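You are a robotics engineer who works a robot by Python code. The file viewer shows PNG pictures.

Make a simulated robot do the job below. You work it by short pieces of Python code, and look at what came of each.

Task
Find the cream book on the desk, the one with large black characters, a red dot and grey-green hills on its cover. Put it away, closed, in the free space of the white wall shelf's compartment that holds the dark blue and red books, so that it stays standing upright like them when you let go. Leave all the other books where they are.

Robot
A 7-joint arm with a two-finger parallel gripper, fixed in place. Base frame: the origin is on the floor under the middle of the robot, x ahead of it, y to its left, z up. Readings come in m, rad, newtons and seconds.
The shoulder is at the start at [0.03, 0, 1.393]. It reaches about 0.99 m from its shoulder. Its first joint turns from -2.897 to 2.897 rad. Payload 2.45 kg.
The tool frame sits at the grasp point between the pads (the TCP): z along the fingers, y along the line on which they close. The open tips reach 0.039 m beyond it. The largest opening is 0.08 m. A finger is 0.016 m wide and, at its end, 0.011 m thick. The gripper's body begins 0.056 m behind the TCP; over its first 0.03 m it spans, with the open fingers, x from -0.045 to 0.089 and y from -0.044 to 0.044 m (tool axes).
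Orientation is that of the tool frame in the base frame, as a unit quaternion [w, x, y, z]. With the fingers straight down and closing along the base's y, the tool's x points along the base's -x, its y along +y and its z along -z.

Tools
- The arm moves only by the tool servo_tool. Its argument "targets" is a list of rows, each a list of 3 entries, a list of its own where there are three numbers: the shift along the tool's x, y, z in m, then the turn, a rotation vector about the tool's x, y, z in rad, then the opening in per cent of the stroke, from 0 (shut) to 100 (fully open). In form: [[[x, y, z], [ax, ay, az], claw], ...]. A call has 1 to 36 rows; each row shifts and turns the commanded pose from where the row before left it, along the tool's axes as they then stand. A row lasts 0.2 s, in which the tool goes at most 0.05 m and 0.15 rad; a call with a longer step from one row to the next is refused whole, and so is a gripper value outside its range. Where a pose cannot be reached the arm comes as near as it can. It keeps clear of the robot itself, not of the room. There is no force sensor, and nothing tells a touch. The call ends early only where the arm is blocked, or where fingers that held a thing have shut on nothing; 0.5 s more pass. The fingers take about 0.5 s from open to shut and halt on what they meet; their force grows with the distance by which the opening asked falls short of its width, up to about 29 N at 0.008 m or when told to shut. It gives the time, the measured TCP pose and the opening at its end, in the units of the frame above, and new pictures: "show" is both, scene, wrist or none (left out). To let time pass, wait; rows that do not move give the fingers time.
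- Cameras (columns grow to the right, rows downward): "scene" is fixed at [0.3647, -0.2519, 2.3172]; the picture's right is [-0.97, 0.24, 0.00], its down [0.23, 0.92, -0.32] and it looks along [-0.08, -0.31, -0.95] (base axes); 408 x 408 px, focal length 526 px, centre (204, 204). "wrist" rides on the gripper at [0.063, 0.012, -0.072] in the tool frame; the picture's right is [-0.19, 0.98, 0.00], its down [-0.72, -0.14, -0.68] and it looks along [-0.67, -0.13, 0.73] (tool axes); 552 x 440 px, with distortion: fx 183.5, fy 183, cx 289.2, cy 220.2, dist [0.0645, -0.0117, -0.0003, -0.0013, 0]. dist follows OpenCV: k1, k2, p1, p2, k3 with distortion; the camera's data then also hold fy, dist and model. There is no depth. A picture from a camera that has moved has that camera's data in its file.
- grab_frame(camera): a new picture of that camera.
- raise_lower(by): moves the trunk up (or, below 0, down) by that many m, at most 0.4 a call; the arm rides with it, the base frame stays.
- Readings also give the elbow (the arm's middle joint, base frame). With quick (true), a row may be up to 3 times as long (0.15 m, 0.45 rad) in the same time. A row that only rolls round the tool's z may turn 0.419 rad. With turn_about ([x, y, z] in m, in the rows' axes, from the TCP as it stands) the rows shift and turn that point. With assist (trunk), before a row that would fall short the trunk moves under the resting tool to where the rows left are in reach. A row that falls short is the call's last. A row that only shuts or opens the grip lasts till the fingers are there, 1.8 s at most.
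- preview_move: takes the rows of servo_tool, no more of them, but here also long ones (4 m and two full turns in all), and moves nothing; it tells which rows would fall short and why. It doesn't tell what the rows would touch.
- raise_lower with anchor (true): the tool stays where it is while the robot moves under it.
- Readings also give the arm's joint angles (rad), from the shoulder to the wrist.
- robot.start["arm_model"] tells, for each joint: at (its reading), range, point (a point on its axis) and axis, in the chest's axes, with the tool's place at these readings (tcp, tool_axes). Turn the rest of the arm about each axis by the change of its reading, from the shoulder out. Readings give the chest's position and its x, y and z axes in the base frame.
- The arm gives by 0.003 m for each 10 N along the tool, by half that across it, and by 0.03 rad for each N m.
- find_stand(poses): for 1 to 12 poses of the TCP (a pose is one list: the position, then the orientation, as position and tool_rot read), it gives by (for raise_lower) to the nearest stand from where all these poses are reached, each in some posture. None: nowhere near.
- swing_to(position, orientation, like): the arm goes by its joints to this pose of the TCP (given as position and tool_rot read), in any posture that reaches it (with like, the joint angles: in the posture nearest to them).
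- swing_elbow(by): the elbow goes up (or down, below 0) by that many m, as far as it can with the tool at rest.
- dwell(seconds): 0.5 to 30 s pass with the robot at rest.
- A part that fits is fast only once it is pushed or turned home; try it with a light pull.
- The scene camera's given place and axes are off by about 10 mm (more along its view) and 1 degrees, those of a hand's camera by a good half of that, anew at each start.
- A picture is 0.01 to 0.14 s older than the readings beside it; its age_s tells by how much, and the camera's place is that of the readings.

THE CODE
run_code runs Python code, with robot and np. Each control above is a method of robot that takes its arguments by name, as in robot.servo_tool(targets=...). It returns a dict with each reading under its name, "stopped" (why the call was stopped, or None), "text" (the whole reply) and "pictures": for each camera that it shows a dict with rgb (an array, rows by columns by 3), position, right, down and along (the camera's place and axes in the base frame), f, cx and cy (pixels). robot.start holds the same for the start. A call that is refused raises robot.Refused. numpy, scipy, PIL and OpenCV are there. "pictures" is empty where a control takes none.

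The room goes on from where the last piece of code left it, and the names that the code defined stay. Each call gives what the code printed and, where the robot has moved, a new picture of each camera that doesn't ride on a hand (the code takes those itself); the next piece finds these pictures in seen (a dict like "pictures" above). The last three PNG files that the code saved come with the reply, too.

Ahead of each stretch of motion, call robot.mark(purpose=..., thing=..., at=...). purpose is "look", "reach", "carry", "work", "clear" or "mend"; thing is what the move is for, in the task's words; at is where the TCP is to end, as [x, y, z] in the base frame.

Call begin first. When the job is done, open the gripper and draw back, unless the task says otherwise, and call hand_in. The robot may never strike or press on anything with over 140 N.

Request:
begin()

```text
The code runs in /workdir/runs/start0.
time_s: 0.0
position: [0.3239, -0.1442, 1.7805]
tool_rot: [0.0, 0.001, 1.0, 0.0]
width: 0.08
joint angles: [-0.4, -0.138, -0.698, 1.265, -0.096, 1.983, -0.33]
elbow: [0.013, -0.0318, 1.7946]
trunk travel left (down, up): [-0.421, 0.119]
chest position: [0.0006, -0.0009, 1.3928]
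chest axes: [[1.0, -0.0004, -0.0002], [0.0004, 1.0, 0.0], [0.0002, 0.0, 1.0]]
at 0 s; pictures: scene
```

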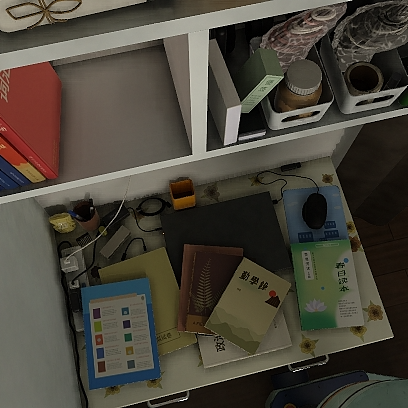

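```python
import cv2, json
from PIL import Image
s=robot.start
for k,v in s.items():
    if k!='pictures': print(k, v)
for k,v in s['pictures'].items():
    print(k,{a:b for a,b in v.items() if a!='rgb'})
sc=robot.grab_frame(camera='scene')['pictures']['scene']
wr=robot.grab_frame(camera='wrist')['pictures']['wrist']
print({a:b for a,b in wr.items() if a!='rgb'})
Image.fromarray(sc['rgb']).resize((1224,1224),Image.LANCZOS).save('sc.png')
Image.fromarray(wr['rgb']).resize((1104,880),Image.LANCZOS).save('wr.png')
```

```text
stopped None
text time_s: 0.0
position: [0.3239, -0.1442, 1.7805]
tool_rot: [0.0, 0.001, 1.0, 0.0]
width: 0.08
joint angles: [-0.4, -0.138, -0.698, 1.265, -0.096, 1.983, -0.33]
elbow: [0.013, -0.0318, 1.7946]
trunk travel left (down, up): [-0.421, 0.119]
chest position: [0.0006, -0.0009, 1.3928]
chest axes: [[1.0, -0.0004, -0.0002], [0.0004, 1.0, 0.0], [0.0002, 0.0, 1.0]]
time_s 0.0
position [0.3239, -0.1442, 1.7805]
tool_rot [0.0, 0.001, 1.0, 0.0]
width 0.08
joint angles [-0.4, -0.138, -0.698, 1.265, -0.096, 1.983, -0.33]
elbow [0.013, -0.0318, 1.7946]
trunk travel left (down, up) [-0.421, 0.119]
chest position [0.0006, -0.0009, 1.3928]
chest axes [[1.0, -0.0004, -0.0002], [0.0004, 1.0, 0.0], [0.0002, 0.0, 1.0]]
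arm_model {'at': [-0.40038, -0.13823, -0.69778, 1.26467, -0.09669, 1.98217, -0.33057], 'range': [[-2.86234, 2.86234], [-1.46608, 2.05949], [-2.56563, 2.56563], [0.03491, 2.56563], [-2.86234, 2.86234], [-2.00713, 2.00713], [-3.00197, 3.00197]], 'point': [[0.0297, 0.0001, -0.1728], [0.0297, 0.0001, 0.0003], [0.0142, -0.0065, 0.1208], [0.0157, -0.0334, 0.4062], [0.1035, -0.0676, 0.4901], [0.3242, -0.1436, 0.5918], [0.3241, -0.1436, 0.5218]], 'axis': [[0.0002, 0.0, -1.0], [-0.3897, 0.9209, -0.0001], [-0.1271, -0.0537, 0.9904], [0.2874, 0.9537, 0.0885], [0.8669, -0.2983, 0.3993], [0.3254, 0.9456, 0.0], [-0.0006, 0.0002, -1.0]], 'slides': [False, False, False, False, False, False, False], 'tcp': [0.3241, -0.1435, 0.3881], 'tool_axes': [[-1.0, 0.0008, 0.0006], [0.0008, 1.0, 0.0002], [-0.0006, 0.0002, -1.0]]}
scene {'position': array([ 0.3647, -0.2519,  2.3172]), 'right': array([-0.971 ,  0.2389,  0.    ]), 'down': array([ 0.2263,  0.9197, -0.321 ]), 'along': array([-0.0767, -0.3117, -0.9471]), 'f': 525.9, 'cx': 204.0, 'cy': 204.0, 'age_s': 0.048}
wrist {'position': array([ 0.2615, -0.1305,  1.8515]), 'right': array([1.955e-01, 9.807e-01, 6.000e-04]), 'down': array([ 0.7191, -0.1437,  0.6799]), 'along': array([ 0.6669, -0.1324, -0.7333]), 'f': 183.5, 'cx': 289.2, 'cy': 220.2, 'fy': 183.0, 'dist': array([ 0.0645, -0.0117, -0.0003, -0.0013,  0.    ]), 'model': 'radial', 'age_s': 0.034}
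{'position': array([ 0.2615, -0.1305,  1.8515]), 'right': array([1.955e-01, 9.807e-01, 6.000e-04]), 'down': array([ 0.7191, -0.1437,  0.6799]), 'along': array([ 0.6669, -0.1324, -0.7333]), 'f': 183.5, 'cx': 289.2, 'cy': 220.2, 'fy': 183.0, 'dist': array([ 0.0645, -0.0117, -0.0003, -0.0013,  0.    ]), 'model': 'radial', 'age_s': 0.034}
at 0 s; pictures: sc.png, wr.png
```

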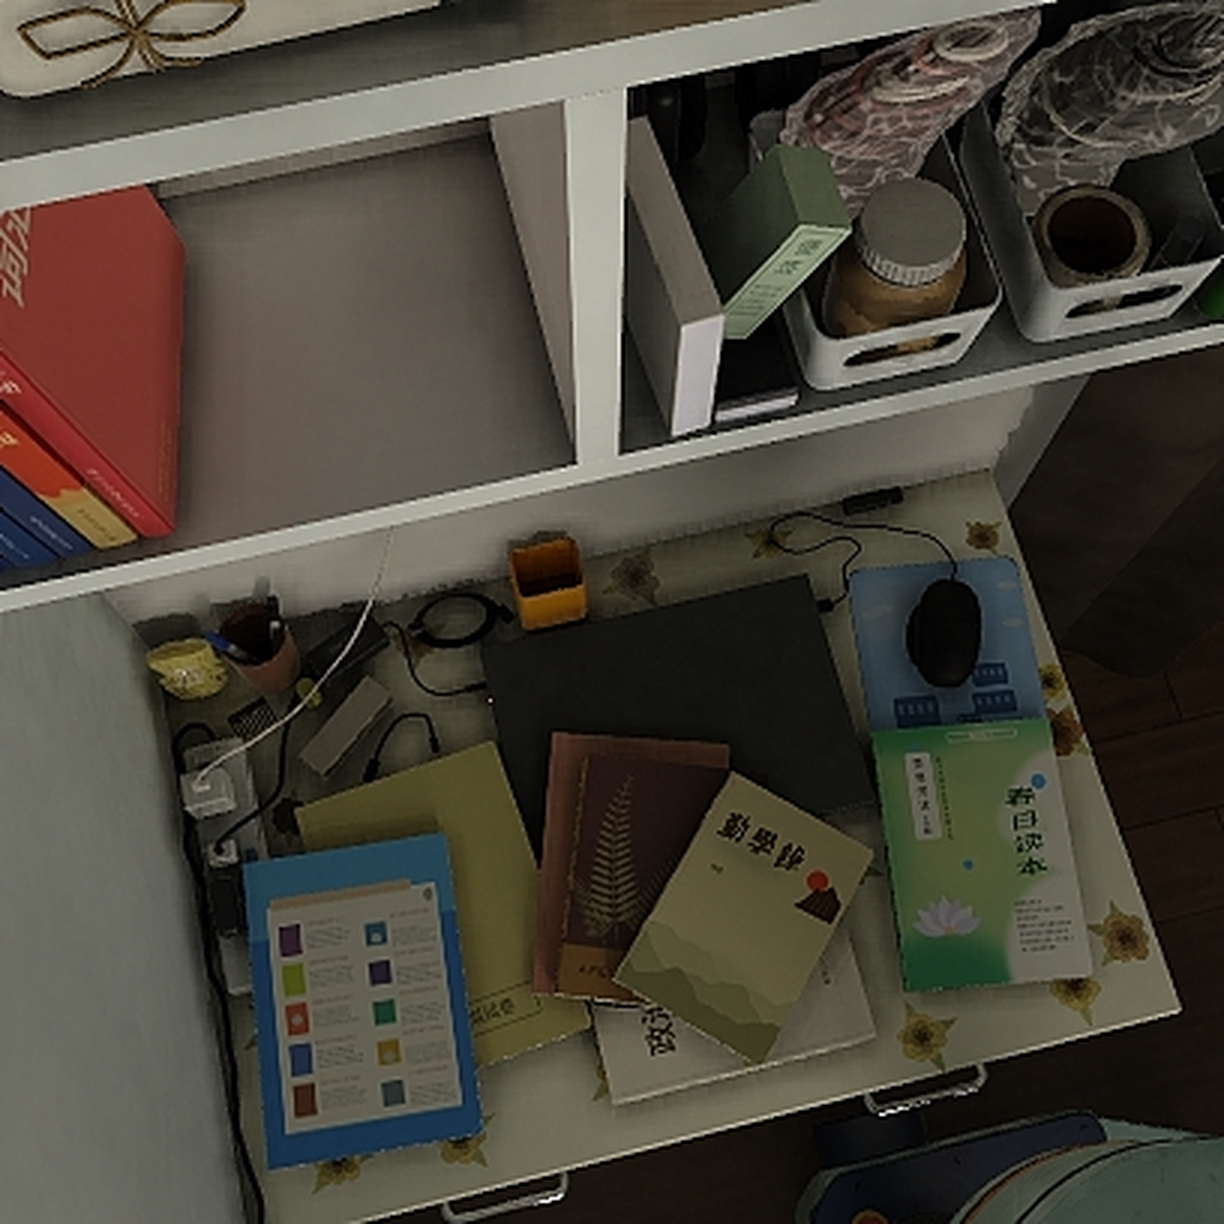

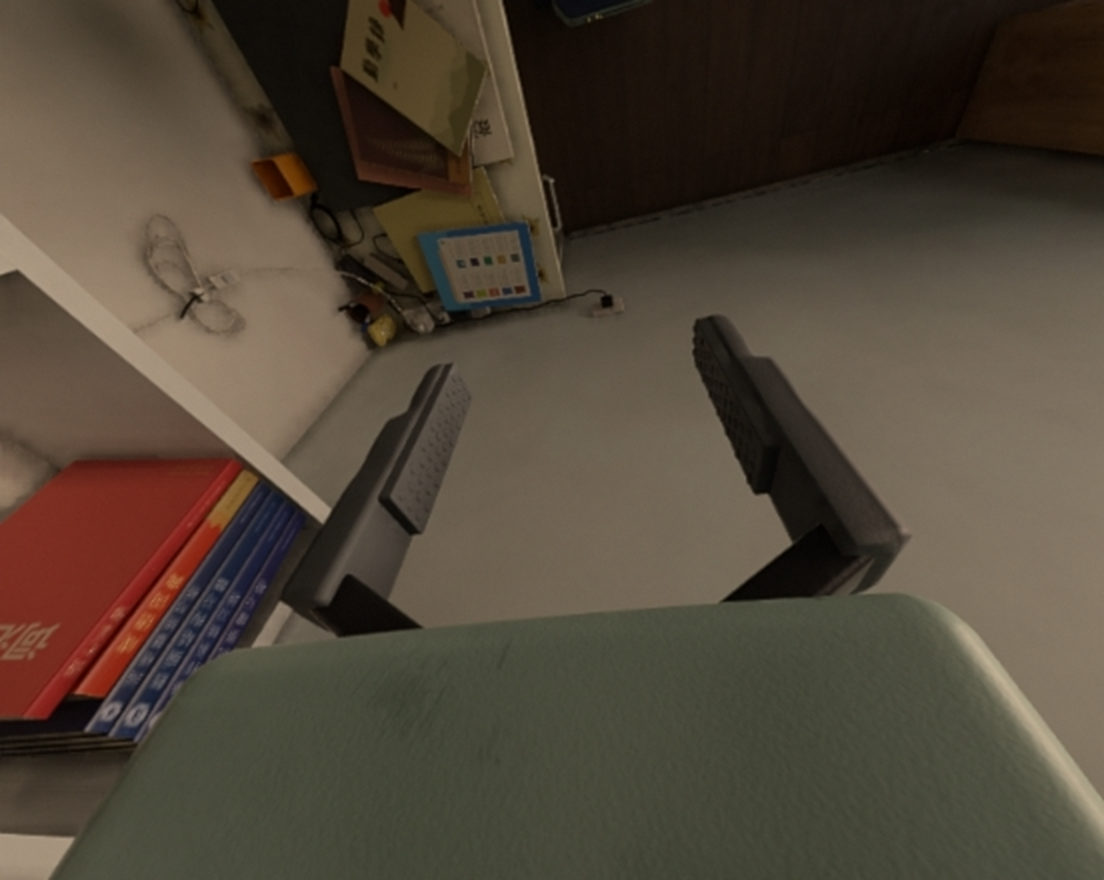

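```python
from scipy.spatial.transform import Rotation as Rot
def ray(c,u,v):
    if 'dist' in c:
        K=np.array([[c['f'],0,c['cx']],[0,c['fy'],c['cy']],[0,0,1]])
        x,y=cv2.undistortPointsIter(np.array([[[u,v]]],float),K,np.array(c['dist']),None,None,(3,100,1e-9))[0,0]
    else:
        x,y=(u-c['cx'])/c['f'],(v-c['cy'])/c['f']
    d=x*np.array(c['right'])+y*np.array(c['down'])+np.array(c['along'])
    return np.array(c['position']),d/np.linalg.norm(d)
def proj(c,P):
    P=np.atleast_2d(P)-c['position']
    Q=np.stack([P@c['right'],P@c['down'],P@c['along']],1)
    if 'dist' in c:
        K=np.array([[c['f'],0,c['cx']],[0,c['fy'],c['cy']],[0,0,1]])
        return cv2.projectPoints(Q,np.zeros(3),np.zeros(3),K,np.array(c['dist']))[0][:,0]
    return Q[:,:2]/Q[:,2:]*c['f']+[c['cx'],c['cy']]
def tri(*obs):
    A=np.zeros((3,3));b=np.zeros(3);rs=[]
    for c,u,v in obs:
        o,d=ray(c,u,v);M=np.eye(3)-np.outer(d,d);A+=M;b+=M@o;rs.append((o,M))
    p=np.linalg.solve(A,b)
    return p,[float(np.linalg.norm(M@(p-o))) for o,M in rs]
def onplane(c,u,v,val,ax=2):
    o,d=ray(c,u,v);return o+d*(val-o[ax])/d[ax]
def crop(c,x0,y0,x1,y1,k,name,gain=1.0,grid=10):
    im=c['rgb'][y0:y1,x0:x1].astype(float)*gain
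    im=cv2.resize(np.clip(im,0,255).astype(np.uint8),None,fx=k,fy=k,interpolation=cv2.INTER_CUBIC)
    for x in range((x0//grid+1)*grid,x1,grid):
        X=int((x-x0+.5)*k);cv2.line(im,(X,0),(X,8),(0,255,255),1);cv2.putText(im,str(x),(X-12,20),0,.35,(0,255,255),1)
    for y in range((y0//grid+1)*grid,y1,grid):
        Y=int((y-y0+.5)*k);cv2.line(im,(0,Y),(8,Y),(0,255,255),1);cv2.putText(im,str(y),(10,Y+4),0,.35,(0,255,255),1)
    Image.fromarray(im).save(name);return im
np.set_printoptions(precision=4,suppress=True)
sc0,wr0=sc,wr
def T(a,b): return tri((sc0,a[0]/3-.33,a[1]/3-.33),(wr0,b[0]/2-.25,b[1]/2-.25))
for n,a,b in [('TL',(732,771),(339,67)),('BL',(613,978),(461,156)),('BR',(762,1064),(487,65)),('dot',(818,881),(385,6)),
 ('brownTL',(553,732),(358,179)),('brownTR',(729,744),(331,68)),('brownBL',(532,992),(471,196)),
 ('blueTR',(445,833),(418,235)),('blueBR',(483,1133),(528,222)),('blueBL',(269,1167),(541,303)),('whiteBL',(615,1102),(512,158)),
 ('yellowTR',(492,741),(374,208)),('redbot front',(174,533),(233,460)),('redbot back',(185,255),(75,461)),('shelf corner',(577,464),(17,270))]:
    print(n,*T(a,b))
crop(sc0,165,230,315,380,7,'a.png',1.5);crop(wr0,150,0,290,110,8,'b.png',1.8)
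```

```text
TL [ 0.1686 -0.5515  0.8675] [0.00769026902275179, 0.007690269022751778]
BL [ 0.3234 -0.3997  0.8187] [0.0061967586145776354, 0.0061967586145775504]
BR [ 0.2102 -0.2914  0.8362] [0.00695549490173535, 0.006955494901735339]
dot [ 0.1175 -0.434   0.8565] [0.007331425007858205, 0.007331425007858215]
brownTL [ 0.3226 -0.6417  0.8208] [0.007516625385978962, 0.007516625385978999]
brownTR [ 0.1604 -0.5874  0.821 ] [0.005627676159222968, 0.005627676159223035]
brownBL [ 0.3973 -0.4079  0.8111] [0.00904260988815841, 0.009042609888158437]
blueTR [ 0.4479 -0.5734  0.805 ] [0.006338965451160347, 0.0063389654511602994]
blueBR [ 0.4735 -0.2971  0.7845] [0.006125510448466609, 0.006125510448466668]
blueBL [ 0.6663 -0.315   0.8071] [0.0062874824791102875, 0.006287482479110234]
whiteBL [ 0.3478 -0.2935  0.8027] [0.006593934337970363, 0.006593934337970436]
yellowTR [ 0.3825 -0.6579  0.7819] [0.008217243196195436, 0.008217243196195625]
redbot front [ 0.5184 -0.6201  1.5147] [0.0037717022442524937, 0.0037717022442524243]
redbot back [ 0.4832 -0.7889  1.5184] [0.005604184300160602, 0.005604184300160895]
shelf corner [ 0.2937 -0.6076  1.5124] [0.004432823575465586, 0.004432823575465659]
at 0 s; pictures: a.png, b.png
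```

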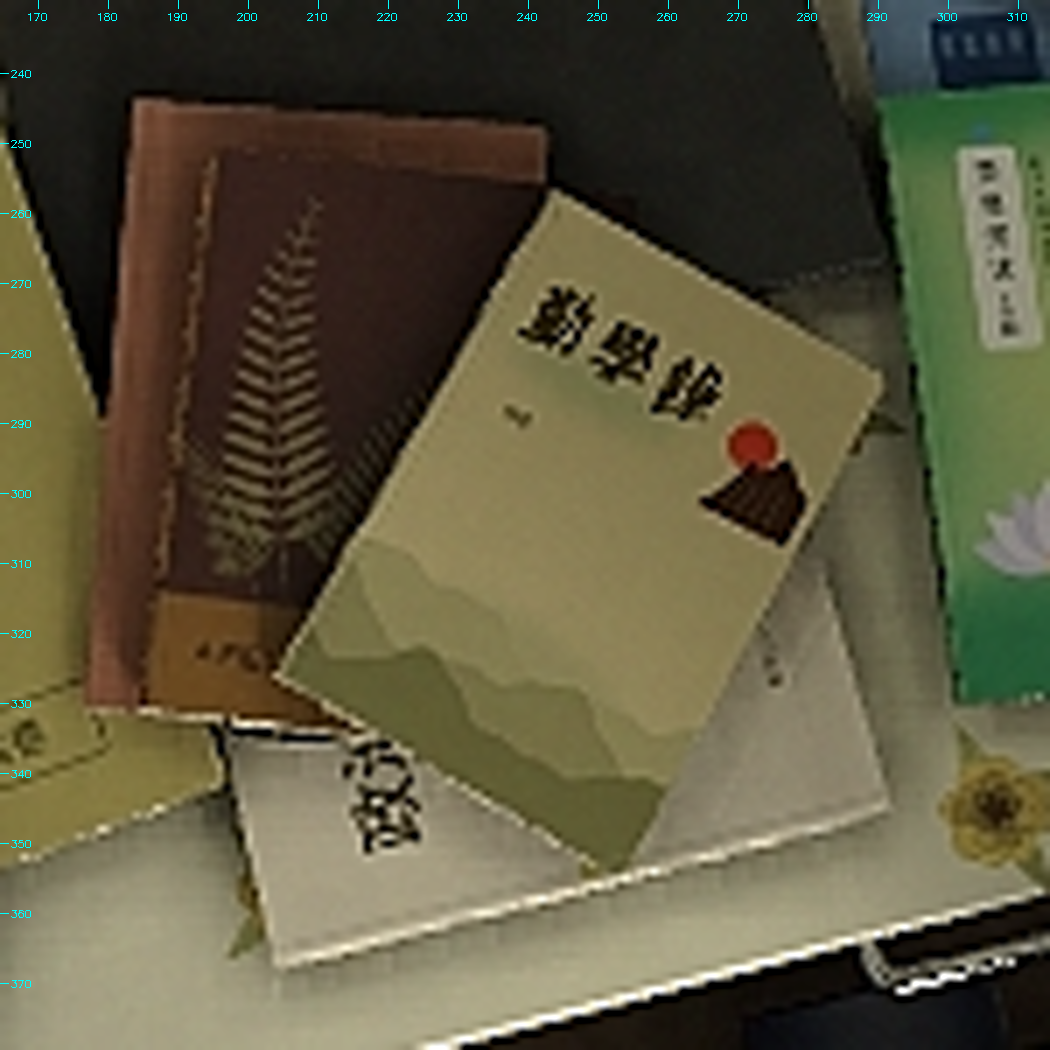

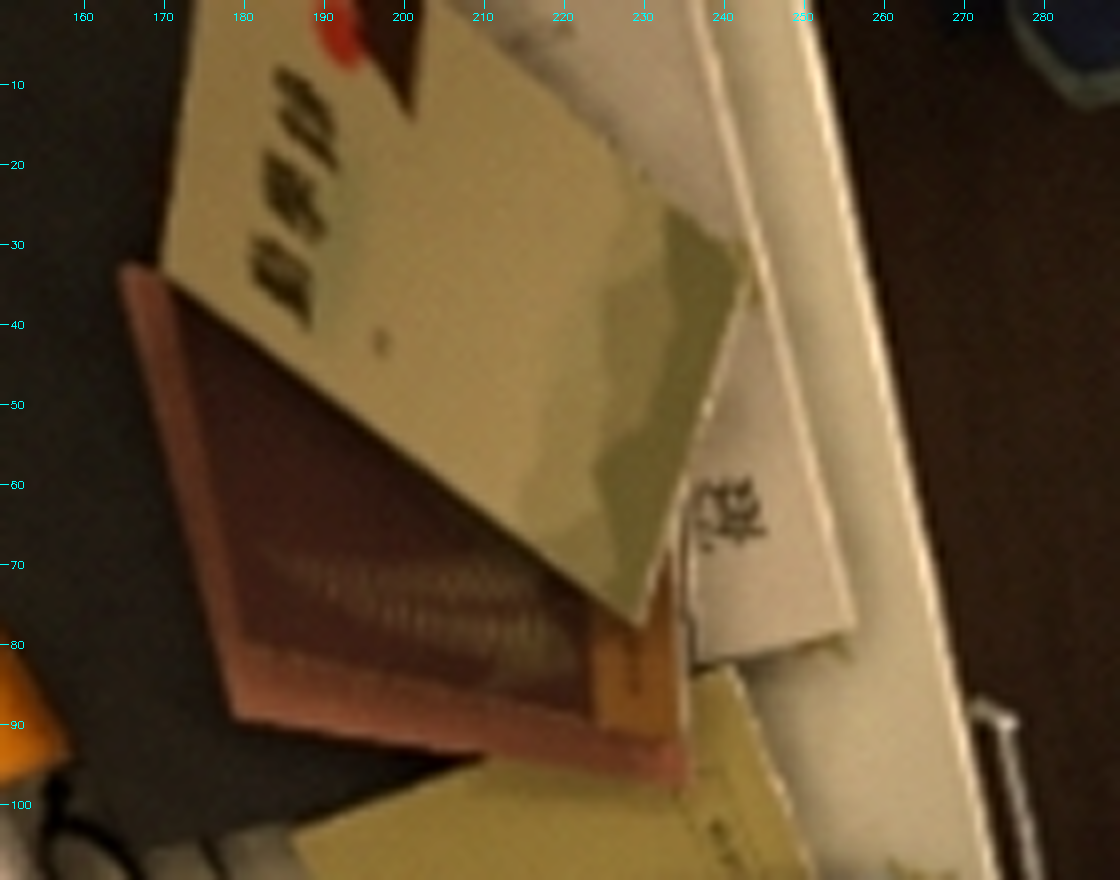

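```python
am=robot.start['arm_model'];q0=np.array(am['at']);rng=np.array(am['range']);JP=np.array(am['point']);JA=np.array(am['axis']);JA/=np.linalg.norm(JA,axis=1)[:,None]
TA=Rot.from_matrix(np.array(am['tool_axes']).T).as_matrix();TP=np.array(am['tcp'])
def fk(q,cz=1.3928):
    R=np.eye(3);t=np.array([0.0006,-0.0009,cz]);pts=[];axs=[]
    for i in range(7):
        pts.append(R@JP[i]+t);axs.append(R@JA[i])
        Ri=Rot.from_rotvec(JA[i]*(q[i]-q0[i])).as_matrix()
        t=t+R@(JP[i]-Ri@JP[i]);R=R@Ri
    return R@TP+t,R@TA,np.array(pts),np.array(axs)
def ik(p,R,q,cz,n=150):
    q=np.array(q,float)
    for _ in range(n):
        pp,RR,pts,axs=fk(q,cz)
        e=np.r_[p-pp,0.3*Rot.from_matrix(R@RR.T).as_rotvec()]
        if np.linalg.norm(e)<1e-4:break
        J=np.r_[np.cross(axs,pp-pts).T,0.3*axs.T]
        dq=J.T@np.linalg.solve(J@J.T+1e-4*np.eye(6),e);dq*=min(1,0.3/np.abs(dq).max())
        q=np.clip(q+dq,rng[:,0],rng[:,1])
    return q,np.linalg.norm(e)
def quat(R): x,y,z,w=Rot.from_matrix(R).as_quat();return [float(w),float(x),float(y),float(z)]
def mat(q): return Rot.from_quat([q[1],q[2],q[3],q[0]]).as_matrix()
def frame(z,x):
    z=np.array(z,float);z/=np.linalg.norm(z);x=np.array(x,float);x-=z*(x@z);x/=np.linalg.norm(x);return np.stack([x,np.cross(z,x),z],1)
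cs={n:onplane(sc0,u,v,0.835) for n,(u,v) in dict(TL=(243.5,256.3),TR=(290.6,283.2),BR=(253.5,354.5),BL=(203.6,326.3)).items()}
print(cs,[np.linalg.norm(cs[a]-cs[b]) for a,b in [('TL','TR'),('TR','BR'),('BR','BL'),('BL','TL')]])
for n,a in dict(topL=(0,210),topR=(565,100),botR=(577,464),botL=(0,590),div2=(626,88),div2b=(620,455)).items(): print(n,onplane(sc0,a[0]/3-.33,a[1]/3-.33,-0.608,1))
for n,a in dict(backR=(493,137),backL=(160,198),botR=(577,464),botL=(0,590),red=(174,533),redb=(185,255)).items(): print(n,onplane(sc0,a[0]/3-.33,a[1]/3-.33,1.514))
for n,a in dict(deskFR=(1181,1010),deskF=(340,1222),deskBR=(990,468),deskBL=(140,625),whiteBR=(875,1036),greenBL=(907,991),greenTL=(873,731)).items(): print(n,onplane(sc0,a[0]/3-.33,a[1]/3-.33,0.78))
up=np.array([-0.70,-0.71,0]);rt=np.array([-0.71,0.70,0])
Rg=frame(-rt*np.cos(.25)+[0,0,-np.sin(.25)],up);pg=np.array([0.14,-0.37,0.83])
Rs=frame([0,-1,0],[0,0,1]);ps=np.array([0.46,-0.63,1.63])
print(robot.find_stand(poses=[list(pg)+quat(Rg),list(ps)+quat(Rs)])['text'])
rs=np.random.RandomState(0)
for cz in (1.39,1.25,1.1):
  for nm,p,R in (('g',pg,Rg),('s',ps,Rs)):
    out=[]
    for i in range(25):
        q,e=ik(p,R,rs.uniform(rng[:,0],rng[:,1]),cz,80)
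        if e<1e-3: out.append((np.minimum(q-rng[:,0],rng[:,1]-q).min(),q))
    out.sort(key=lambda a:-a[0])
    for m,q in out[:6]: print(cz,nm,round(m,2),q.round(2),fk(q,cz)[2][3].round(2))
```

```text
{'TL': array([ 0.1722, -0.5582,  0.835 ]), 'TR': array([ 0.0632, -0.4512,  0.835 ]), 'BR': array([ 0.2173, -0.289 ,  0.835 ]), 'BL': array([ 0.3308, -0.3941,  0.835 ])} [np.float64(0.15276639341363973), np.float64(0.2237408743269753), np.float64(0.15470204048238256), np.float64(0.22822379167960036)]
topL [ 0.4999 -0.608   1.8354]
topR [ 0.2951 -0.608   1.8316]
botR [ 0.2978 -0.608   1.5091]
botL [ 0.618  -0.608   1.5142]
div2 [ 0.2722 -0.608   1.8313]
div2b [ 0.273  -0.608   1.5082]
backR [ 0.2975 -0.8256  1.514 ]
backL [ 0.4974 -0.8312  1.514 ]
botR [ 0.2982 -0.6058  1.514 ]
botL [ 0.6181 -0.6081  1.514 ]
red [ 0.5217 -0.6185  1.514 ]
redb [ 0.4891 -0.7895  1.514 ]
deskFR [-0.1876 -0.2433  0.78  ]
deskF [ 0.6211 -0.2491  0.78  ]
deskBR [-0.1873 -0.82    0.78  ]
deskBL [ 0.7146 -0.8611  0.78  ]
whiteBR [ 0.1009 -0.2897  0.78  ]
greenBL [ 0.0593 -0.3222  0.78  ]
greenTL [ 0.0168 -0.5741  0.78  ]
by: 0.0
1.39 g 0.17 [ 1.53  1.89 -0.1   1.75 -0.74 -1.75 -1.84] [ 0.04 -0.37  1.23]
1.39 g 0.0 [ 1.11  1.97 -0.32  1.75  2.86  1.97  1.71] [ 0.18 -0.33  1.2 ]
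1.39 g 0.0 [2.55 2.06 0.43 1.75 1.67 0.83 0.85] [-0.24 -0.21  1.17]
1.39 s 0.99 [ 0.74  0.53 -0.06  1.39 -1.88  0.83 -1.09] [ 0.21 -0.16  1.72]
1.39 s 0.96 [ 0.78  0.53  0.01  1.39 -1.9   0.85 -1.1 ] [ 0.2  -0.17  1.72]
1.39 s 0.88 [ 0.22  0.7  -0.94  1.39  1.63 -0.46  2.13] [ 0.3  -0.09  1.69]
1.39 s 0.74 [ 0.07  1.22 -1.74  1.39 -2.12 -0.22  0.22] [ 0.4  -0.07  1.54]
1.39 s 0.73 [ 1.42  0.79  1.13  1.39  0.81 -1.28  1.75] [ 0.11 -0.29  1.66]
1.39 s 0.47 [ 1.49  1.24  1.77  1.39  0.3  -1.54  1.33] [ 0.1  -0.38  1.53]
1.25 g 0.4 [2.06 1.6  0.22 2.16 2.08 1.37 0.9 ] [-0.15 -0.36  1.2 ]
1.25 g 0.0 [2.86 1.97 0.61 2.16 1.94 0.51 0.42] [-0.31 -0.12  1.06]
1.25 g 0.0 [ 1.26  1.62 -0.27  2.16 -0.57 -2.01 -1.66] [ 0.14 -0.39  1.19]
1.25 s 1.02 [ 0.37  0.59 -0.77  1.05 -1.07  0.55 -1.69] [ 0.25 -0.12  1.57]
1.25 s 1.02 [ 0.55  0.53 -0.41  1.05 -1.34  0.67 -1.61] [ 0.22 -0.14  1.58]
1.25 s 1.02 [ 0.97  0.52  0.34  1.05  1.42 -0.89  1.54] [ 0.17 -0.19  1.58]
1.25 s 0.9 [ 0.19  0.79 -1.32  1.05 -0.3   0.39 -2.1 ] [ 0.31 -0.1   1.53]
1.25 s 0.73 [ 1.38  0.83  1.41  1.05  0.79 -1.28  1.33] [ 0.13 -0.29  1.52]
1.25 s 0.54 [-1.82 -0.7  -2.02  1.05  1.   -1.16  1.43] [ 0.13 -0.26  1.55]
1.1 g 0.06 [ 2.59  1.49  0.66  2.51 -0.92 -0.86 -2.61] [-0.3  -0.23  1.1 ]
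1.1 g 0.06 [ 1.71  1.17  0.    2.51 -0.89 -1.65 -1.99] [-0.02 -0.39  1.22]
1.1 g 0.03 [-0.64 -1.42 -2.54  2.51 -0.95 -0.95 -2.52] [-0.28 -0.26  1.13]
1.1 g 0.0 [-0.57 -1.47 -2.5   2.51  2.21  0.89  0.56] [-0.3  -0.24  1.11]
1.1 g 0.0 [-0.57 -1.47 -2.5   2.51  2.21  0.89  0.56] [-0.3  -0.24  1.11]
1.1 g 0.0 [-0.68 -1.39 -2.57  2.51 -0.95 -1.   -2.48] [-0.27 -0.27  1.14]
at 0 s; pictures: scene
```

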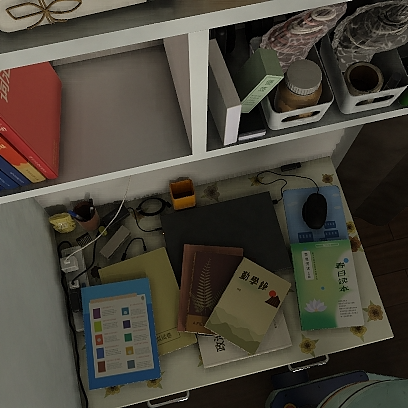

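```python
cur=robot.start
def pose(r): return np.array(r['position']),mat(r['tool_rot'])
def totool(c,r):
    p,R=pose(r);d=dict(c);d['position']=R.T@(c['position']-p)
    for k in('right','down','along'):d[k]=R.T@c[k]
    return d
ct=totool(wr0,cur);print({k:ct[k] for k in('position','right','down','along')})
for a in [(455,364),(472,398),(418,535),(385,499)]: print('L',onplane(ct,a[0]/2-.25,a[1]/2-.25,-0.04,1))
for a in [(697,322),(693,355),(753,492),(762,447)]: print('R',onplane(ct,a[0]/2-.25,a[1]/2-.25,0.04,1))
def rows_path(p,R,wps,step=0.04,astep=0.12):
    rows=[]
    for (p1,R1,g) in wps:
        rv=Rot.from_matrix(R.T@R1).as_rotvec()
        n=max(1,int(np.ceil(max(np.linalg.norm(p1-p)/step,np.linalg.norm(rv)/astep))))
        d=(p1-p)/n
        for i in range(n):
            rows.append([(R.T@d).tolist(),(rv/n).tolist(),float(g)]);R=R@Rot.from_rotvec(rv/n).as_matrix()
        p=np.array(p1,float);R=R1
    return rows
def side(yaw,tilt):
    y,t=np.radians(yaw),np.radians(tilt)
    return frame([np.cos(y)*np.cos(t),np.sin(y)*np.cos(t),-np.sin(t)],[np.sin(y),-np.cos(y),0])
p1=np.array([0.06,-0.35,0.99]);R1=side(-32,42)
p2=np.array([0.07,-0.34,0.87]);R2=side(-32,20)
p3=np.array([0.14,-0.39,0.83]);R3=side(-32,15)
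p,R=pose(cur)
rows=rows_path(p,R,[(np.array([0.30,-0.36,1.35]),side(10,70),100),(p1,R1,100),(p2,R2,100),(p3,R3,100)],0.05,0.15)
print(len(rows));print(robot.preview_move(targets=rows)['text'])
print(robot.find_stand(poses=[list(a)+quat(b) for a,b in((p1,R1),(p2,R2),(p3,R3))])['text'])
for cz in (1.39,1.3):
  for nm,p_,R_ in (('1',p1,R1),('3',p3,R3)):
    out=[]
    for i in range(40):
        q,e=ik(p_,R_,rs.uniform(rng[:,0],rng[:,1]),cz,80)
        if e<1e-3: out.append((np.minimum(q-rng[:,0],rng[:,1]-q).min(),q))
    out.sort(key=lambda a:-a[0])
    for m,q in out[:7]: print(cz,nm,round(m,2),q.round(2),fk(q,cz)[2][3].round(2))
```

```text
{'position': array([ 0.0624,  0.0136, -0.071 ]), 'right': array([-0.1935,  0.9811, -0.0006]), 'down': array([-0.7194, -0.1423, -0.6799]), 'along': array([-0.6672, -0.1311,  0.7333])}
L [ 0.0059 -0.04    0.0382]
L [-0.0085 -0.04    0.0383]
L [-0.0071 -0.04   -0.02  ]
L [ 0.0074 -0.04   -0.0202]
R [0.0044 0.04   0.0398]
R [-0.0098  0.04    0.0441]
R [-0.0109  0.04   -0.0163]
R [ 0.0039  0.04   -0.0165]
26
would fall short: row 22, 23, 24, 25, 26 (row 22: joint 2, 3 at its end (1 is at the shoulder); short by 0.04 m and 0.122 rad; another posture of the arm reaches the last pose; with assist the robot looks for a place from which the rows are in reach)
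by: 0.0
1.39 1 0.26 [2.24 1.28 0.27 2.31 2.1  0.69 0.88] [-0.21 -0.32  1.47]
1.39 1 0.26 [2.36 1.31 0.36 2.31 2.15 0.59 0.76] [-0.24 -0.29  1.46]
1.39 1 0.26 [ 1.18  1.47 -0.6   2.31  2.26  1.66  1.56] [ 0.16 -0.39  1.4 ]
1.39 1 0.26 [ 1.95  1.24  0.02  2.31 -1.07 -0.96 -2.06] [-0.11 -0.37  1.49]
1.39 1 0.18 [ 1.02  1.6  -0.72  2.31  2.37  1.83  1.71] [ 0.22 -0.36  1.35]
1.39 1 0.14 [ 0.98  1.63 -0.74  2.31 -0.74 -1.86 -1.39] [ 0.23 -0.35  1.34]
1.39 1 0.12 [ 2.72  1.51  0.64  2.31  2.75  0.28 -0.06] [-0.33 -0.19  1.38]
1.39 3 0.23 [1.81 1.83 0.03 1.66 1.96 1.4  1.22] [-0.06 -0.37  1.25]
1.39 3 0.23 [1.82 1.83 0.04 1.66 1.95 1.4  1.22] [-0.06 -0.37  1.25]
1.39 3 0.23 [1.84 1.83 0.05 1.66 1.94 1.37 1.21] [-0.07 -0.37  1.25]
1.39 3 0.12 [ 1.23  1.93 -0.37  1.66  2.53  1.89  1.6 ] [ 0.14 -0.35  1.21]
1.39 3 0.12 [ 1.22  1.93 -0.37  1.66 -0.61 -1.89 -1.54] [ 0.14 -0.35  1.21]
1.39 3 0.07 [ 1.13  1.97 -0.43  1.66 -0.5  -1.94 -1.45] [ 0.17 -0.33  1.2 ]
1.39 3 0.05 [ 1.1   1.98 -0.45  1.66 -0.46 -1.95 -1.42] [ 0.18 -0.33  1.2 ]
1.3 1 0.1 [2.38 1.06 0.43 2.46 2.12 0.56 0.91] [-0.23 -0.27  1.47]
1.3 1 0.1 [ 1.29  1.15 -0.59  2.46  2.06  1.48  1.5 ] [ 0.12 -0.37  1.44]
1.3 1 0.1 [ 2.67  1.23  0.7   2.46 -0.59 -0.3  -2.79] [-0.31 -0.2   1.41]
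1.3 1 0.1 [ 2.36  1.05  0.41  2.46 -1.03 -0.57 -2.21] [-0.22 -0.27  1.47]
1.3 1 0.1 [ 2.    0.97  0.07  2.46 -1.13 -0.87 -1.97] [-0.11 -0.33  1.5 ]
1.3 1 0.1 [-2.1  -1.34  2.33  2.46 -0.98 -1.77 -1.47] [ 0.21 -0.36  1.36]
1.3 1 0.1 [ 1.07  1.32 -0.79  2.46 -1.   -1.73 -1.5 ] [ 0.2  -0.36  1.38]
1.3 3 0.44 [ 1.76  1.62 -0.01  1.93  2.01  1.48  1.19] [-0.05 -0.4   1.24]
1.3 3 0.44 [1.87 1.62 0.07 1.93 1.94 1.37 1.15] [-0.08 -0.39  1.24]
1.3 3 0.43 [1.96 1.63 0.14 1.93 1.89 1.28 1.11] [-0.12 -0.38  1.24]
1.3 3 0.36 [ 1.58  1.63 -0.13  1.93 -1.02 -1.64 -1.86] [ 0.02 -0.4   1.24]
1.3 3 0.0 [ 1.14  1.76 -0.44  1.93 -0.62 -2.01 -1.51] [ 0.18 -0.36  1.19]
at 0 s; pictures: scene
```

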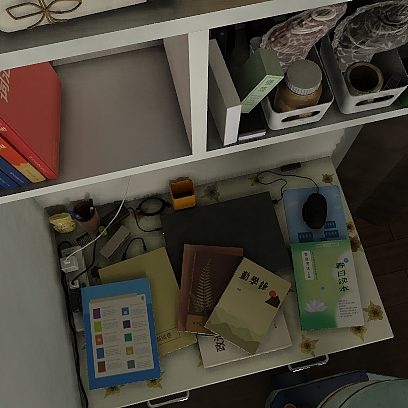

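```python
p1=np.array([0.06,-0.35,0.97]);R1=side(-32,38)
q1,e=ik(p1,R1,[1.8,1.26,-0.05,2.3,2.05,1.1,1.2],1.3928);print(q1,e)
pa=np.array(cur['position'])
for s in np.linspace(0,1,11):
    pp,RR,pts,_=fk(q0+(q1-q0)*s)
    d=(p1-pa)/np.linalg.norm(p1-pa);o=pp-pa
    print(round(s,1),pp.round(2),RR[:,2].round(2),pts[3].round(2),pts[5].round(2),round(np.linalg.norm(o-d*(o@d)),2))
```

```text
[ 1.843   1.3312 -0.0883  2.2396  2.0449  1.145   1.1398] 8.208916340875605e-06
0.0 [ 0.32 -0.14  1.78] [-0.  0. -1.] [ 0.02 -0.03  1.8 ] [ 0.32 -0.14  1.98] 0.0
0.1 [ 0.38 -0.15  1.71] [-0.07  0.15 -0.99] [ 0.07 -0.02  1.8 ] [ 0.39 -0.18  1.91] 0.07
0.2 [ 0.42 -0.17  1.63] [-0.07  0.34 -0.94] [ 0.12 -0.03  1.79] [ 0.43 -0.24  1.82] 0.14
0.3 [ 0.44 -0.22  1.54] [ 0.01  0.54 -0.84] [ 0.17 -0.06  1.77] [ 0.44 -0.33  1.72] 0.18
0.4 [ 0.44 -0.27  1.46] [ 0.19  0.67 -0.72] [ 0.2  -0.12  1.74] [ 0.4  -0.41  1.6 ] 0.22
0.5 [ 0.41 -0.33  1.37] [ 0.44  0.68 -0.59] [ 0.21 -0.18  1.71] [ 0.32 -0.47  1.49] 0.23
0.6 [ 0.36 -0.39  1.28] [ 0.68  0.55 -0.48] [ 0.2  -0.25  1.67] [ 0.22 -0.5   1.38] 0.23
0.7 [ 0.29 -0.42  1.2 ] [ 0.86  0.3  -0.41] [ 0.15 -0.32  1.62] [ 0.12 -0.49  1.28] 0.21
0.8 [ 0.21 -0.44  1.12] [ 0.91  0.   -0.42] [ 0.09 -0.37  1.57] [ 0.02 -0.44  1.2 ] 0.16
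0.9 [ 0.13 -0.41  1.04] [ 0.83 -0.27 -0.5 ] [ 0.01 -0.39  1.51] [-0.04 -0.36  1.14] 0.09
1.0 [ 0.06 -0.35  0.97] [ 0.67 -0.42 -0.62] [-0.08 -0.39  1.45] [-0.08 -0.27  1.1 ] 0.0
at 0 s; pictures: none, as the robot has not moved
```

```python
views=[]
def snap(r,name='w.png',gain=1.5):
    w=robot.grab_frame(camera='wrist')['pictures']['wrist'];views.append((w,r))
    Image.fromarray(np.clip(w['rgb']*gain,0,255).astype(np.uint8)).resize((1104,880),Image.LANCZOS).save(name);return w
views.append((wr0,robot.start))
robot.mark(purpose='reach',thing='cream book',at=[0.14,-0.39,0.83])
try:
    cur=robot.swing_to(position=p1.tolist(),orientation=quat(R1),like=q1.tolist());print(cur['text'])
    w1=snap(cur)
except robot.Refused as e: print('refused',e)
```

```text
time_s: 1.3
position: [0.3231, -0.1477, 1.7709]
tool_rot: [-0.007, 0.033, 0.999, 0.018]
width: 0.08
joint angles: [-0.379, -0.134, -0.71, 1.29, -0.063, 1.979, -0.284]
elbow: [0.0146, -0.0338, 1.7994]
trunk travel left (down, up): [-0.421, 0.119]
chest position: [0.0006, -0.0006, 1.3928]
chest axes: [[1.0, -0.0004, -0.0002], [0.0004, 1.0, -0.0003], [0.0002, 0.0003, 1.0]]
stopped: the arm was blocked (arm near the robot's body); the commanded pose is now the measured one
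at 1 s; pictures: scene, w.png
```

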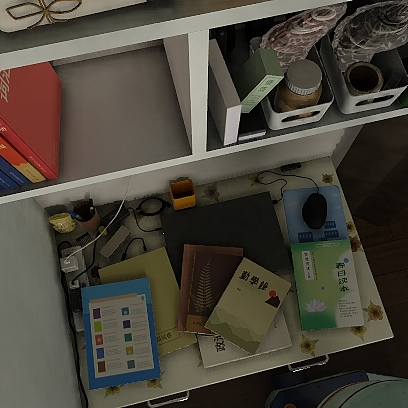

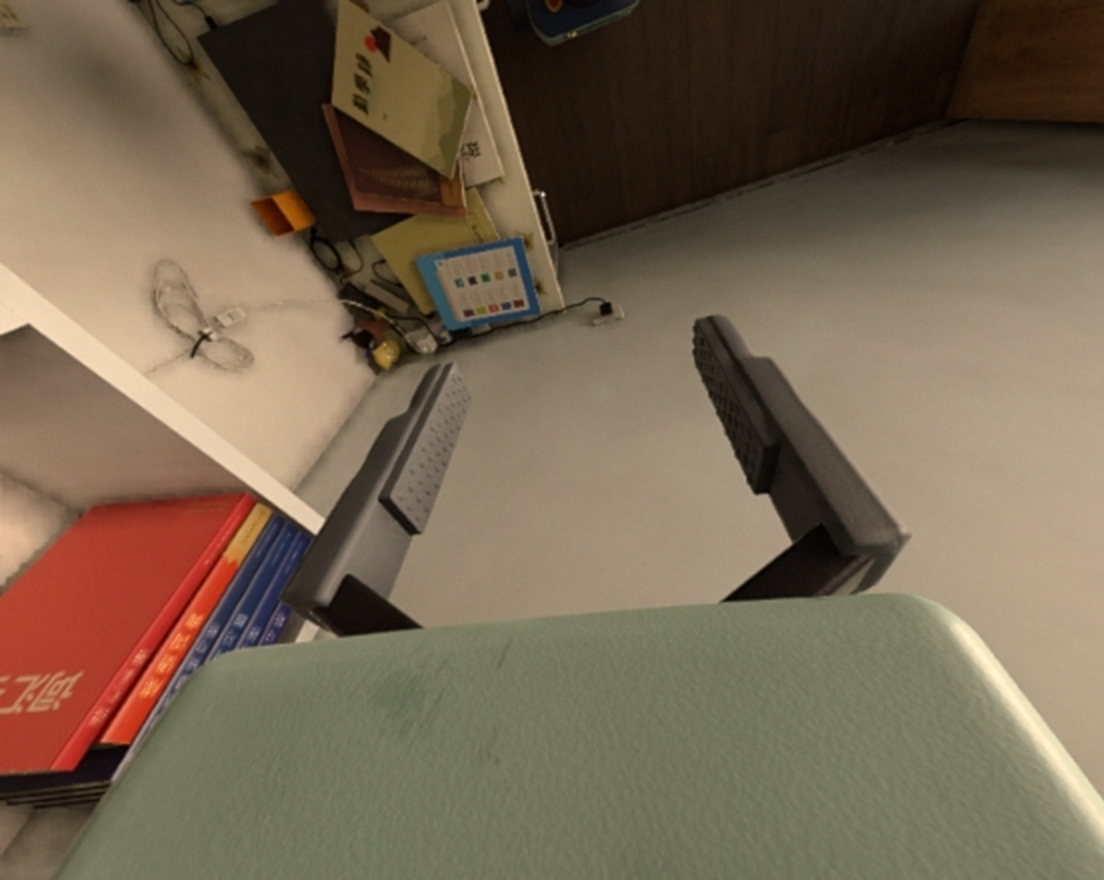

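```python
qa=np.array(cur['joint angles'])
def jpath(qa,qb,ss,lead=None):
    out=[]
    for s in ss:
        w=np.full(7,s)
        if lead is not None: w=1-(1-s)**np.array(lead)
        out.append(qa+(qb-qa)*w)
    return out
p,R=pose(cur)
for lead in ([1,1,1,1,1,3,1],[1.2,1.3,1.5,0.9,0.9,3,1]):
    qs=jpath(qa,q1,np.linspace(0,1,27)[1:],lead)
    for q in qs[::3]:
        pp,RR,pts,_=fk(q);print(pp.round(2),RR[:,2].round(2),RR[:,0].round(2),pts[3].round(2),pts[5].round(2))
    wps=[(fk(q)[0],fk(q)[1],100) for q in qs]
    rows=rows_path(p,R,wps+[(p2,R2,100),(p3,R3,100)],0.15,0.45)
    print(len(rows),robot.preview_move(targets=rows)['text'])
```

```text
[ 0.36 -0.15  1.75] [ 0.01  0.07 -1.  ] [-0.99  0.16 -0.  ] [ 0.04 -0.03  1.8 ] [ 0.35 -0.16  1.95]
[ 0.43 -0.18  1.66] [ 0.09  0.18 -0.98] [-0.88  0.47  0.  ] [ 0.1  -0.02  1.79] [ 0.41 -0.22  1.86]
[ 0.47 -0.24  1.55] [ 0.19  0.31 -0.93] [-0.61  0.78  0.14] [ 0.16 -0.05  1.78] [ 0.43 -0.31  1.74]
[ 0.46 -0.32  1.44] [ 0.33  0.41 -0.85] [-0.18  0.91  0.37] [ 0.2  -0.11  1.75] [ 0.4  -0.4   1.61]
[ 0.42 -0.39  1.33] [ 0.5   0.42 -0.75] [0.3  0.73 0.61] [ 0.21 -0.19  1.71] [ 0.31 -0.47  1.49]
[ 0.34 -0.43  1.23] [ 0.68  0.33 -0.66] [0.61 0.24 0.75] [ 0.19 -0.27  1.66] [ 0.2  -0.5   1.36]
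[ 0.25 -0.45  1.14] [ 0.8   0.13 -0.58] [ 0.58 -0.39  0.71] [ 0.13 -0.34  1.6 ] [ 0.08 -0.47  1.26]
[ 0.15 -0.43  1.06] [ 0.82 -0.13 -0.56] [ 0.2  -0.85  0.48] [ 0.05 -0.38  1.54] [-0.01 -0.4   1.17]
[ 0.08 -0.37  0.99] [ 0.72 -0.36 -0.59] [-0.36 -0.93  0.13] [-0.05 -0.39  1.47] [-0.07 -0.3   1.11]
28 would fall short: row 25, 26, 27, 28 (row 25: joint 2, 3 at its end (1 is at the shoulder); short by 0.005 m and 0.035 rad; another posture of the arm reaches the last pose; with assist the robot looks for a place from which the rows are in reach)
[ 0.36 -0.15  1.74] [ 0.    0.05 -1.  ] [-0.99  0.16  0.01] [ 0.04 -0.02  1.8 ] [ 0.36 -0.16  1.95]
[ 0.44 -0.2   1.63] [ 0.03  0.16 -0.99] [-0.87  0.49  0.05] [ 0.12 -0.02  1.79] [ 0.44 -0.23  1.84]
[ 0.47 -0.28  1.51] [ 0.1   0.31 -0.95] [-0.58  0.79  0.2 ] [ 0.19 -0.07  1.76] [ 0.45 -0.34  1.7 ]
[ 0.44 -0.35  1.38] [ 0.24  0.44 -0.87] [-0.12  0.9   0.43] [ 0.22 -0.15  1.72] [ 0.39 -0.44  1.55]
[ 0.38 -0.41  1.26] [ 0.44  0.49 -0.75] [0.36 0.67 0.65] [ 0.21 -0.24  1.67] [ 0.29 -0.51  1.41]
[ 0.29 -0.43  1.16] [ 0.66  0.4  -0.64] [0.64 0.14 0.75] [ 0.17 -0.32  1.61] [ 0.16 -0.51  1.29]
[ 0.21 -0.43  1.08] [ 0.81  0.19 -0.55] [ 0.56 -0.48  0.68] [ 0.09 -0.37  1.56] [ 0.05 -0.46  1.19]
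[ 0.14 -0.4   1.02] [ 0.85 -0.1  -0.52] [ 0.16 -0.89  0.42] [ 0.01 -0.39  1.5 ] [-0.03 -0.38  1.13]
[ 0.08 -0.36  0.98] [ 0.74 -0.35 -0.57] [-0.37 -0.93  0.1 ] [-0.06 -0.39  1.46] [-0.07 -0.29  1.1 ]
28 would fall short: row 24, 25, 26, 27, 28 (row 24: joint 2, 3 at its end (1 is at the shoulder); short by 0.004 m and 0.035 rad; another posture of the arm reaches the last pose; with assist the robot looks for a place from which the rows are in reach)
at 1 s; pictures: scene
```

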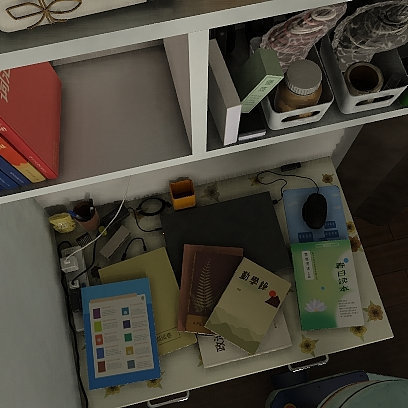

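```python
qm=jpath(qa,q1,[0.17],[1.2,1.3,1.5,0.9,0.9,4,1])[0];pm,Rm,_,_=fk(qm);print(qm,pm)
robot.mark(purpose='reach',thing='cream book',at=[0.14,-0.39,0.83])
cur=robot.servo_tool(targets=rows_path(*pose(cur),[(pm,Rm,100)],0.045,0.13));print(cur['text'])
wm=snap(cur,'wm.png')
qa=np.array(cur['joint angles'])
if not cur['stopped'] and qa[5]<1.8:
    try:
        cur=robot.swing_to(position=p1.tolist(),orientation=quat(R1),like=q1.tolist());print(cur['text'])
        w1=snap(cur)
    except robot.Refused as e: print('refused',e)
```

```text
[ 0.0662  0.1812 -0.5584  1.4366  0.2624  1.5408 -0.042 ] [ 0.4638 -0.2171  1.6171]
time_s: 4.2
position: [0.4664, -0.216, 1.6189]
tool_rot: [0.029, 0.287, 0.955, 0.077]
width: 0.08
joint angles: [-1.67, -0.38, -1.836, 1.421, -0.216, 1.543, 0.384]
elbow: [0.0849, -0.1574, 1.7654]
joints allow a turn about the tool's z of: [2.793, -4.014]
trunk travel left (down, up): [-0.421, 0.119]
chest position: [0.0003, -0.0005, 1.393]
chest axes: [[1.0, 0.0, 0.0001], [0.0, 1.0, -0.0003], [-0.0001, 0.0003, 1.0]]
time_s: 13.7
position: [0.0604, -0.3484, 0.9705]
tool_rot: [0.211, -0.436, 0.787, -0.382]
width: 0.08
joint angles: [1.827, 1.326, -0.098, 2.244, 2.051, 1.154, 1.147]
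elbow: [-0.0733, -0.3884, 1.4503]
trunk travel left (down, up): [-0.421, 0.119]
chest position: [0.0002, -0.0007, 1.3916]
chest axes: [[1.0, 0.0001, -0.0003], [-0.0001, 1.0, 0.0001], [0.0003, -0.0001, 1.0]]
at 14 s; pictures: scene, wm.png, w.png
```

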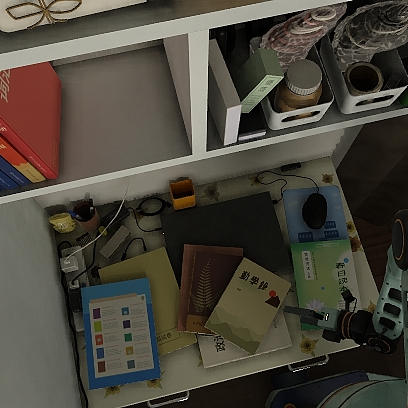

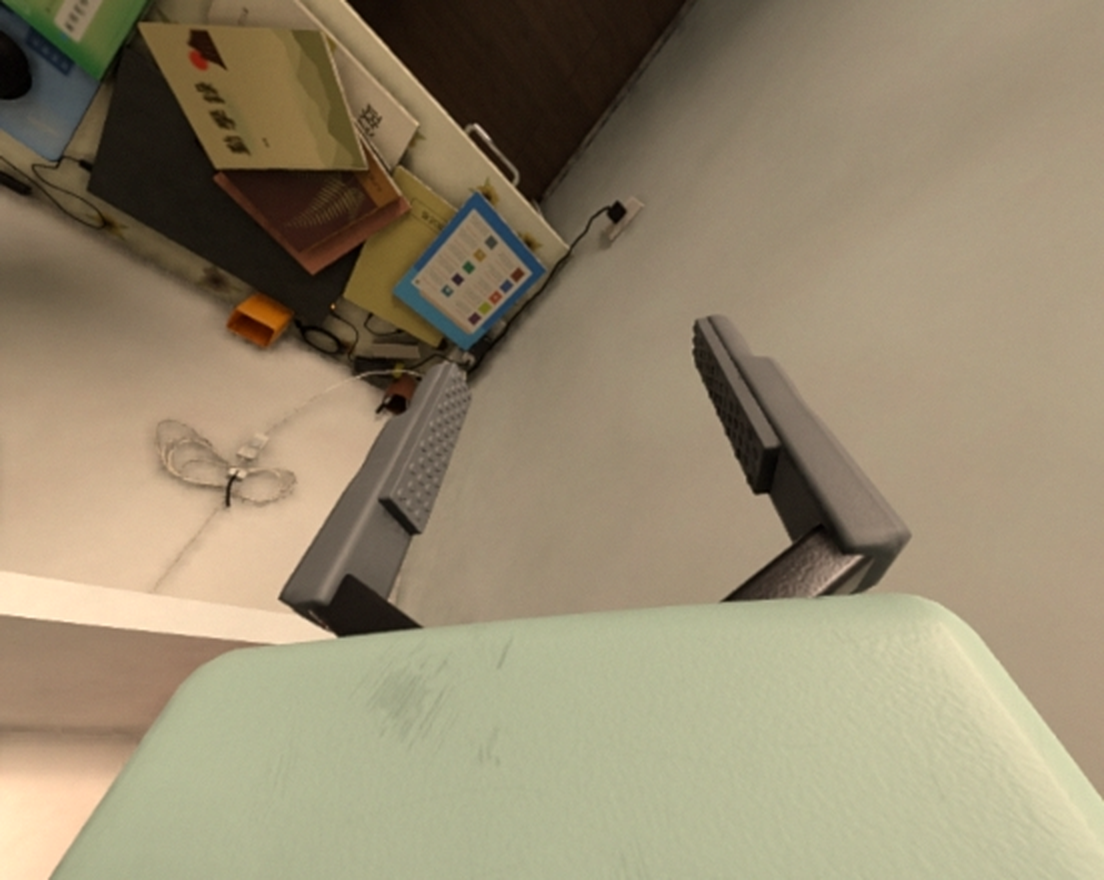

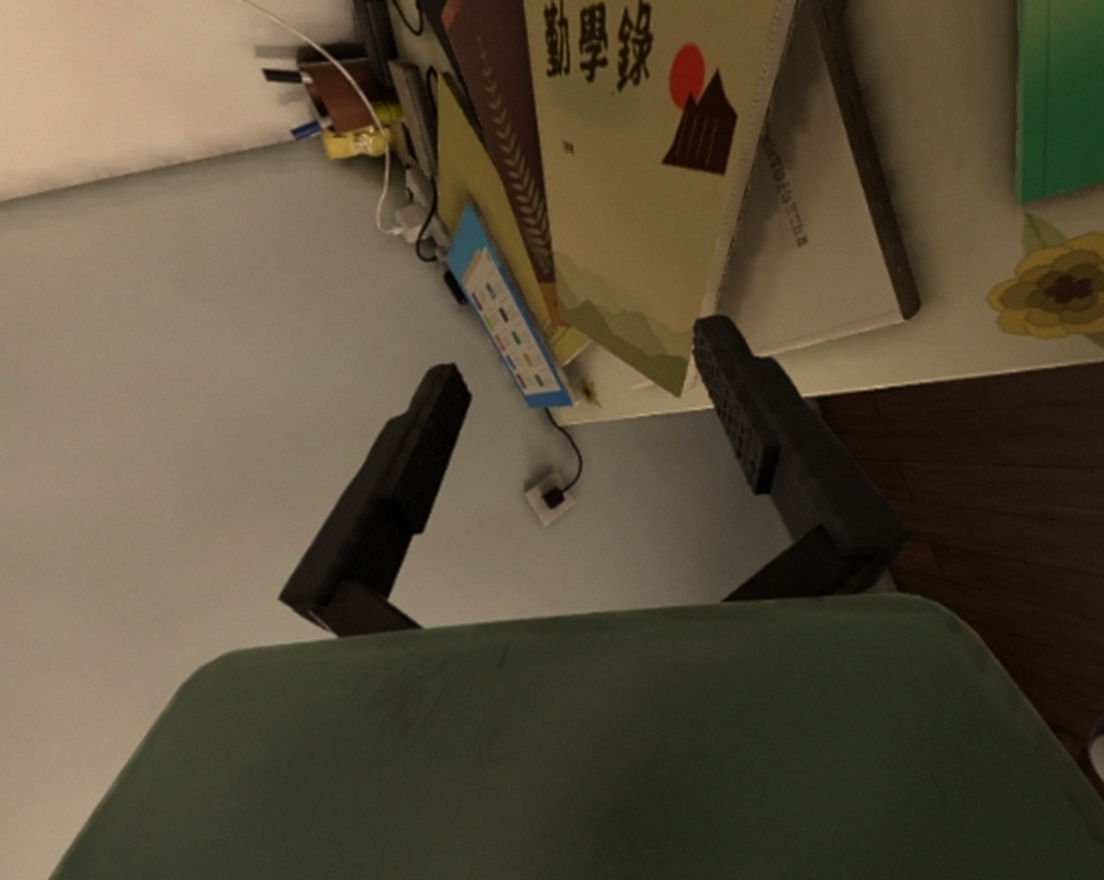

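```python
crop(w1,250,0,470,220,5,'a.png',2.5);crop(wm,55,0,285,180,5,'b.png',1.8);
sc1=seen['scene'];crop(sc1,260,250,408,400,7,'c.png',2.0)
```

```text
at 14 s; pictures: a.png, b.png, c.png
```

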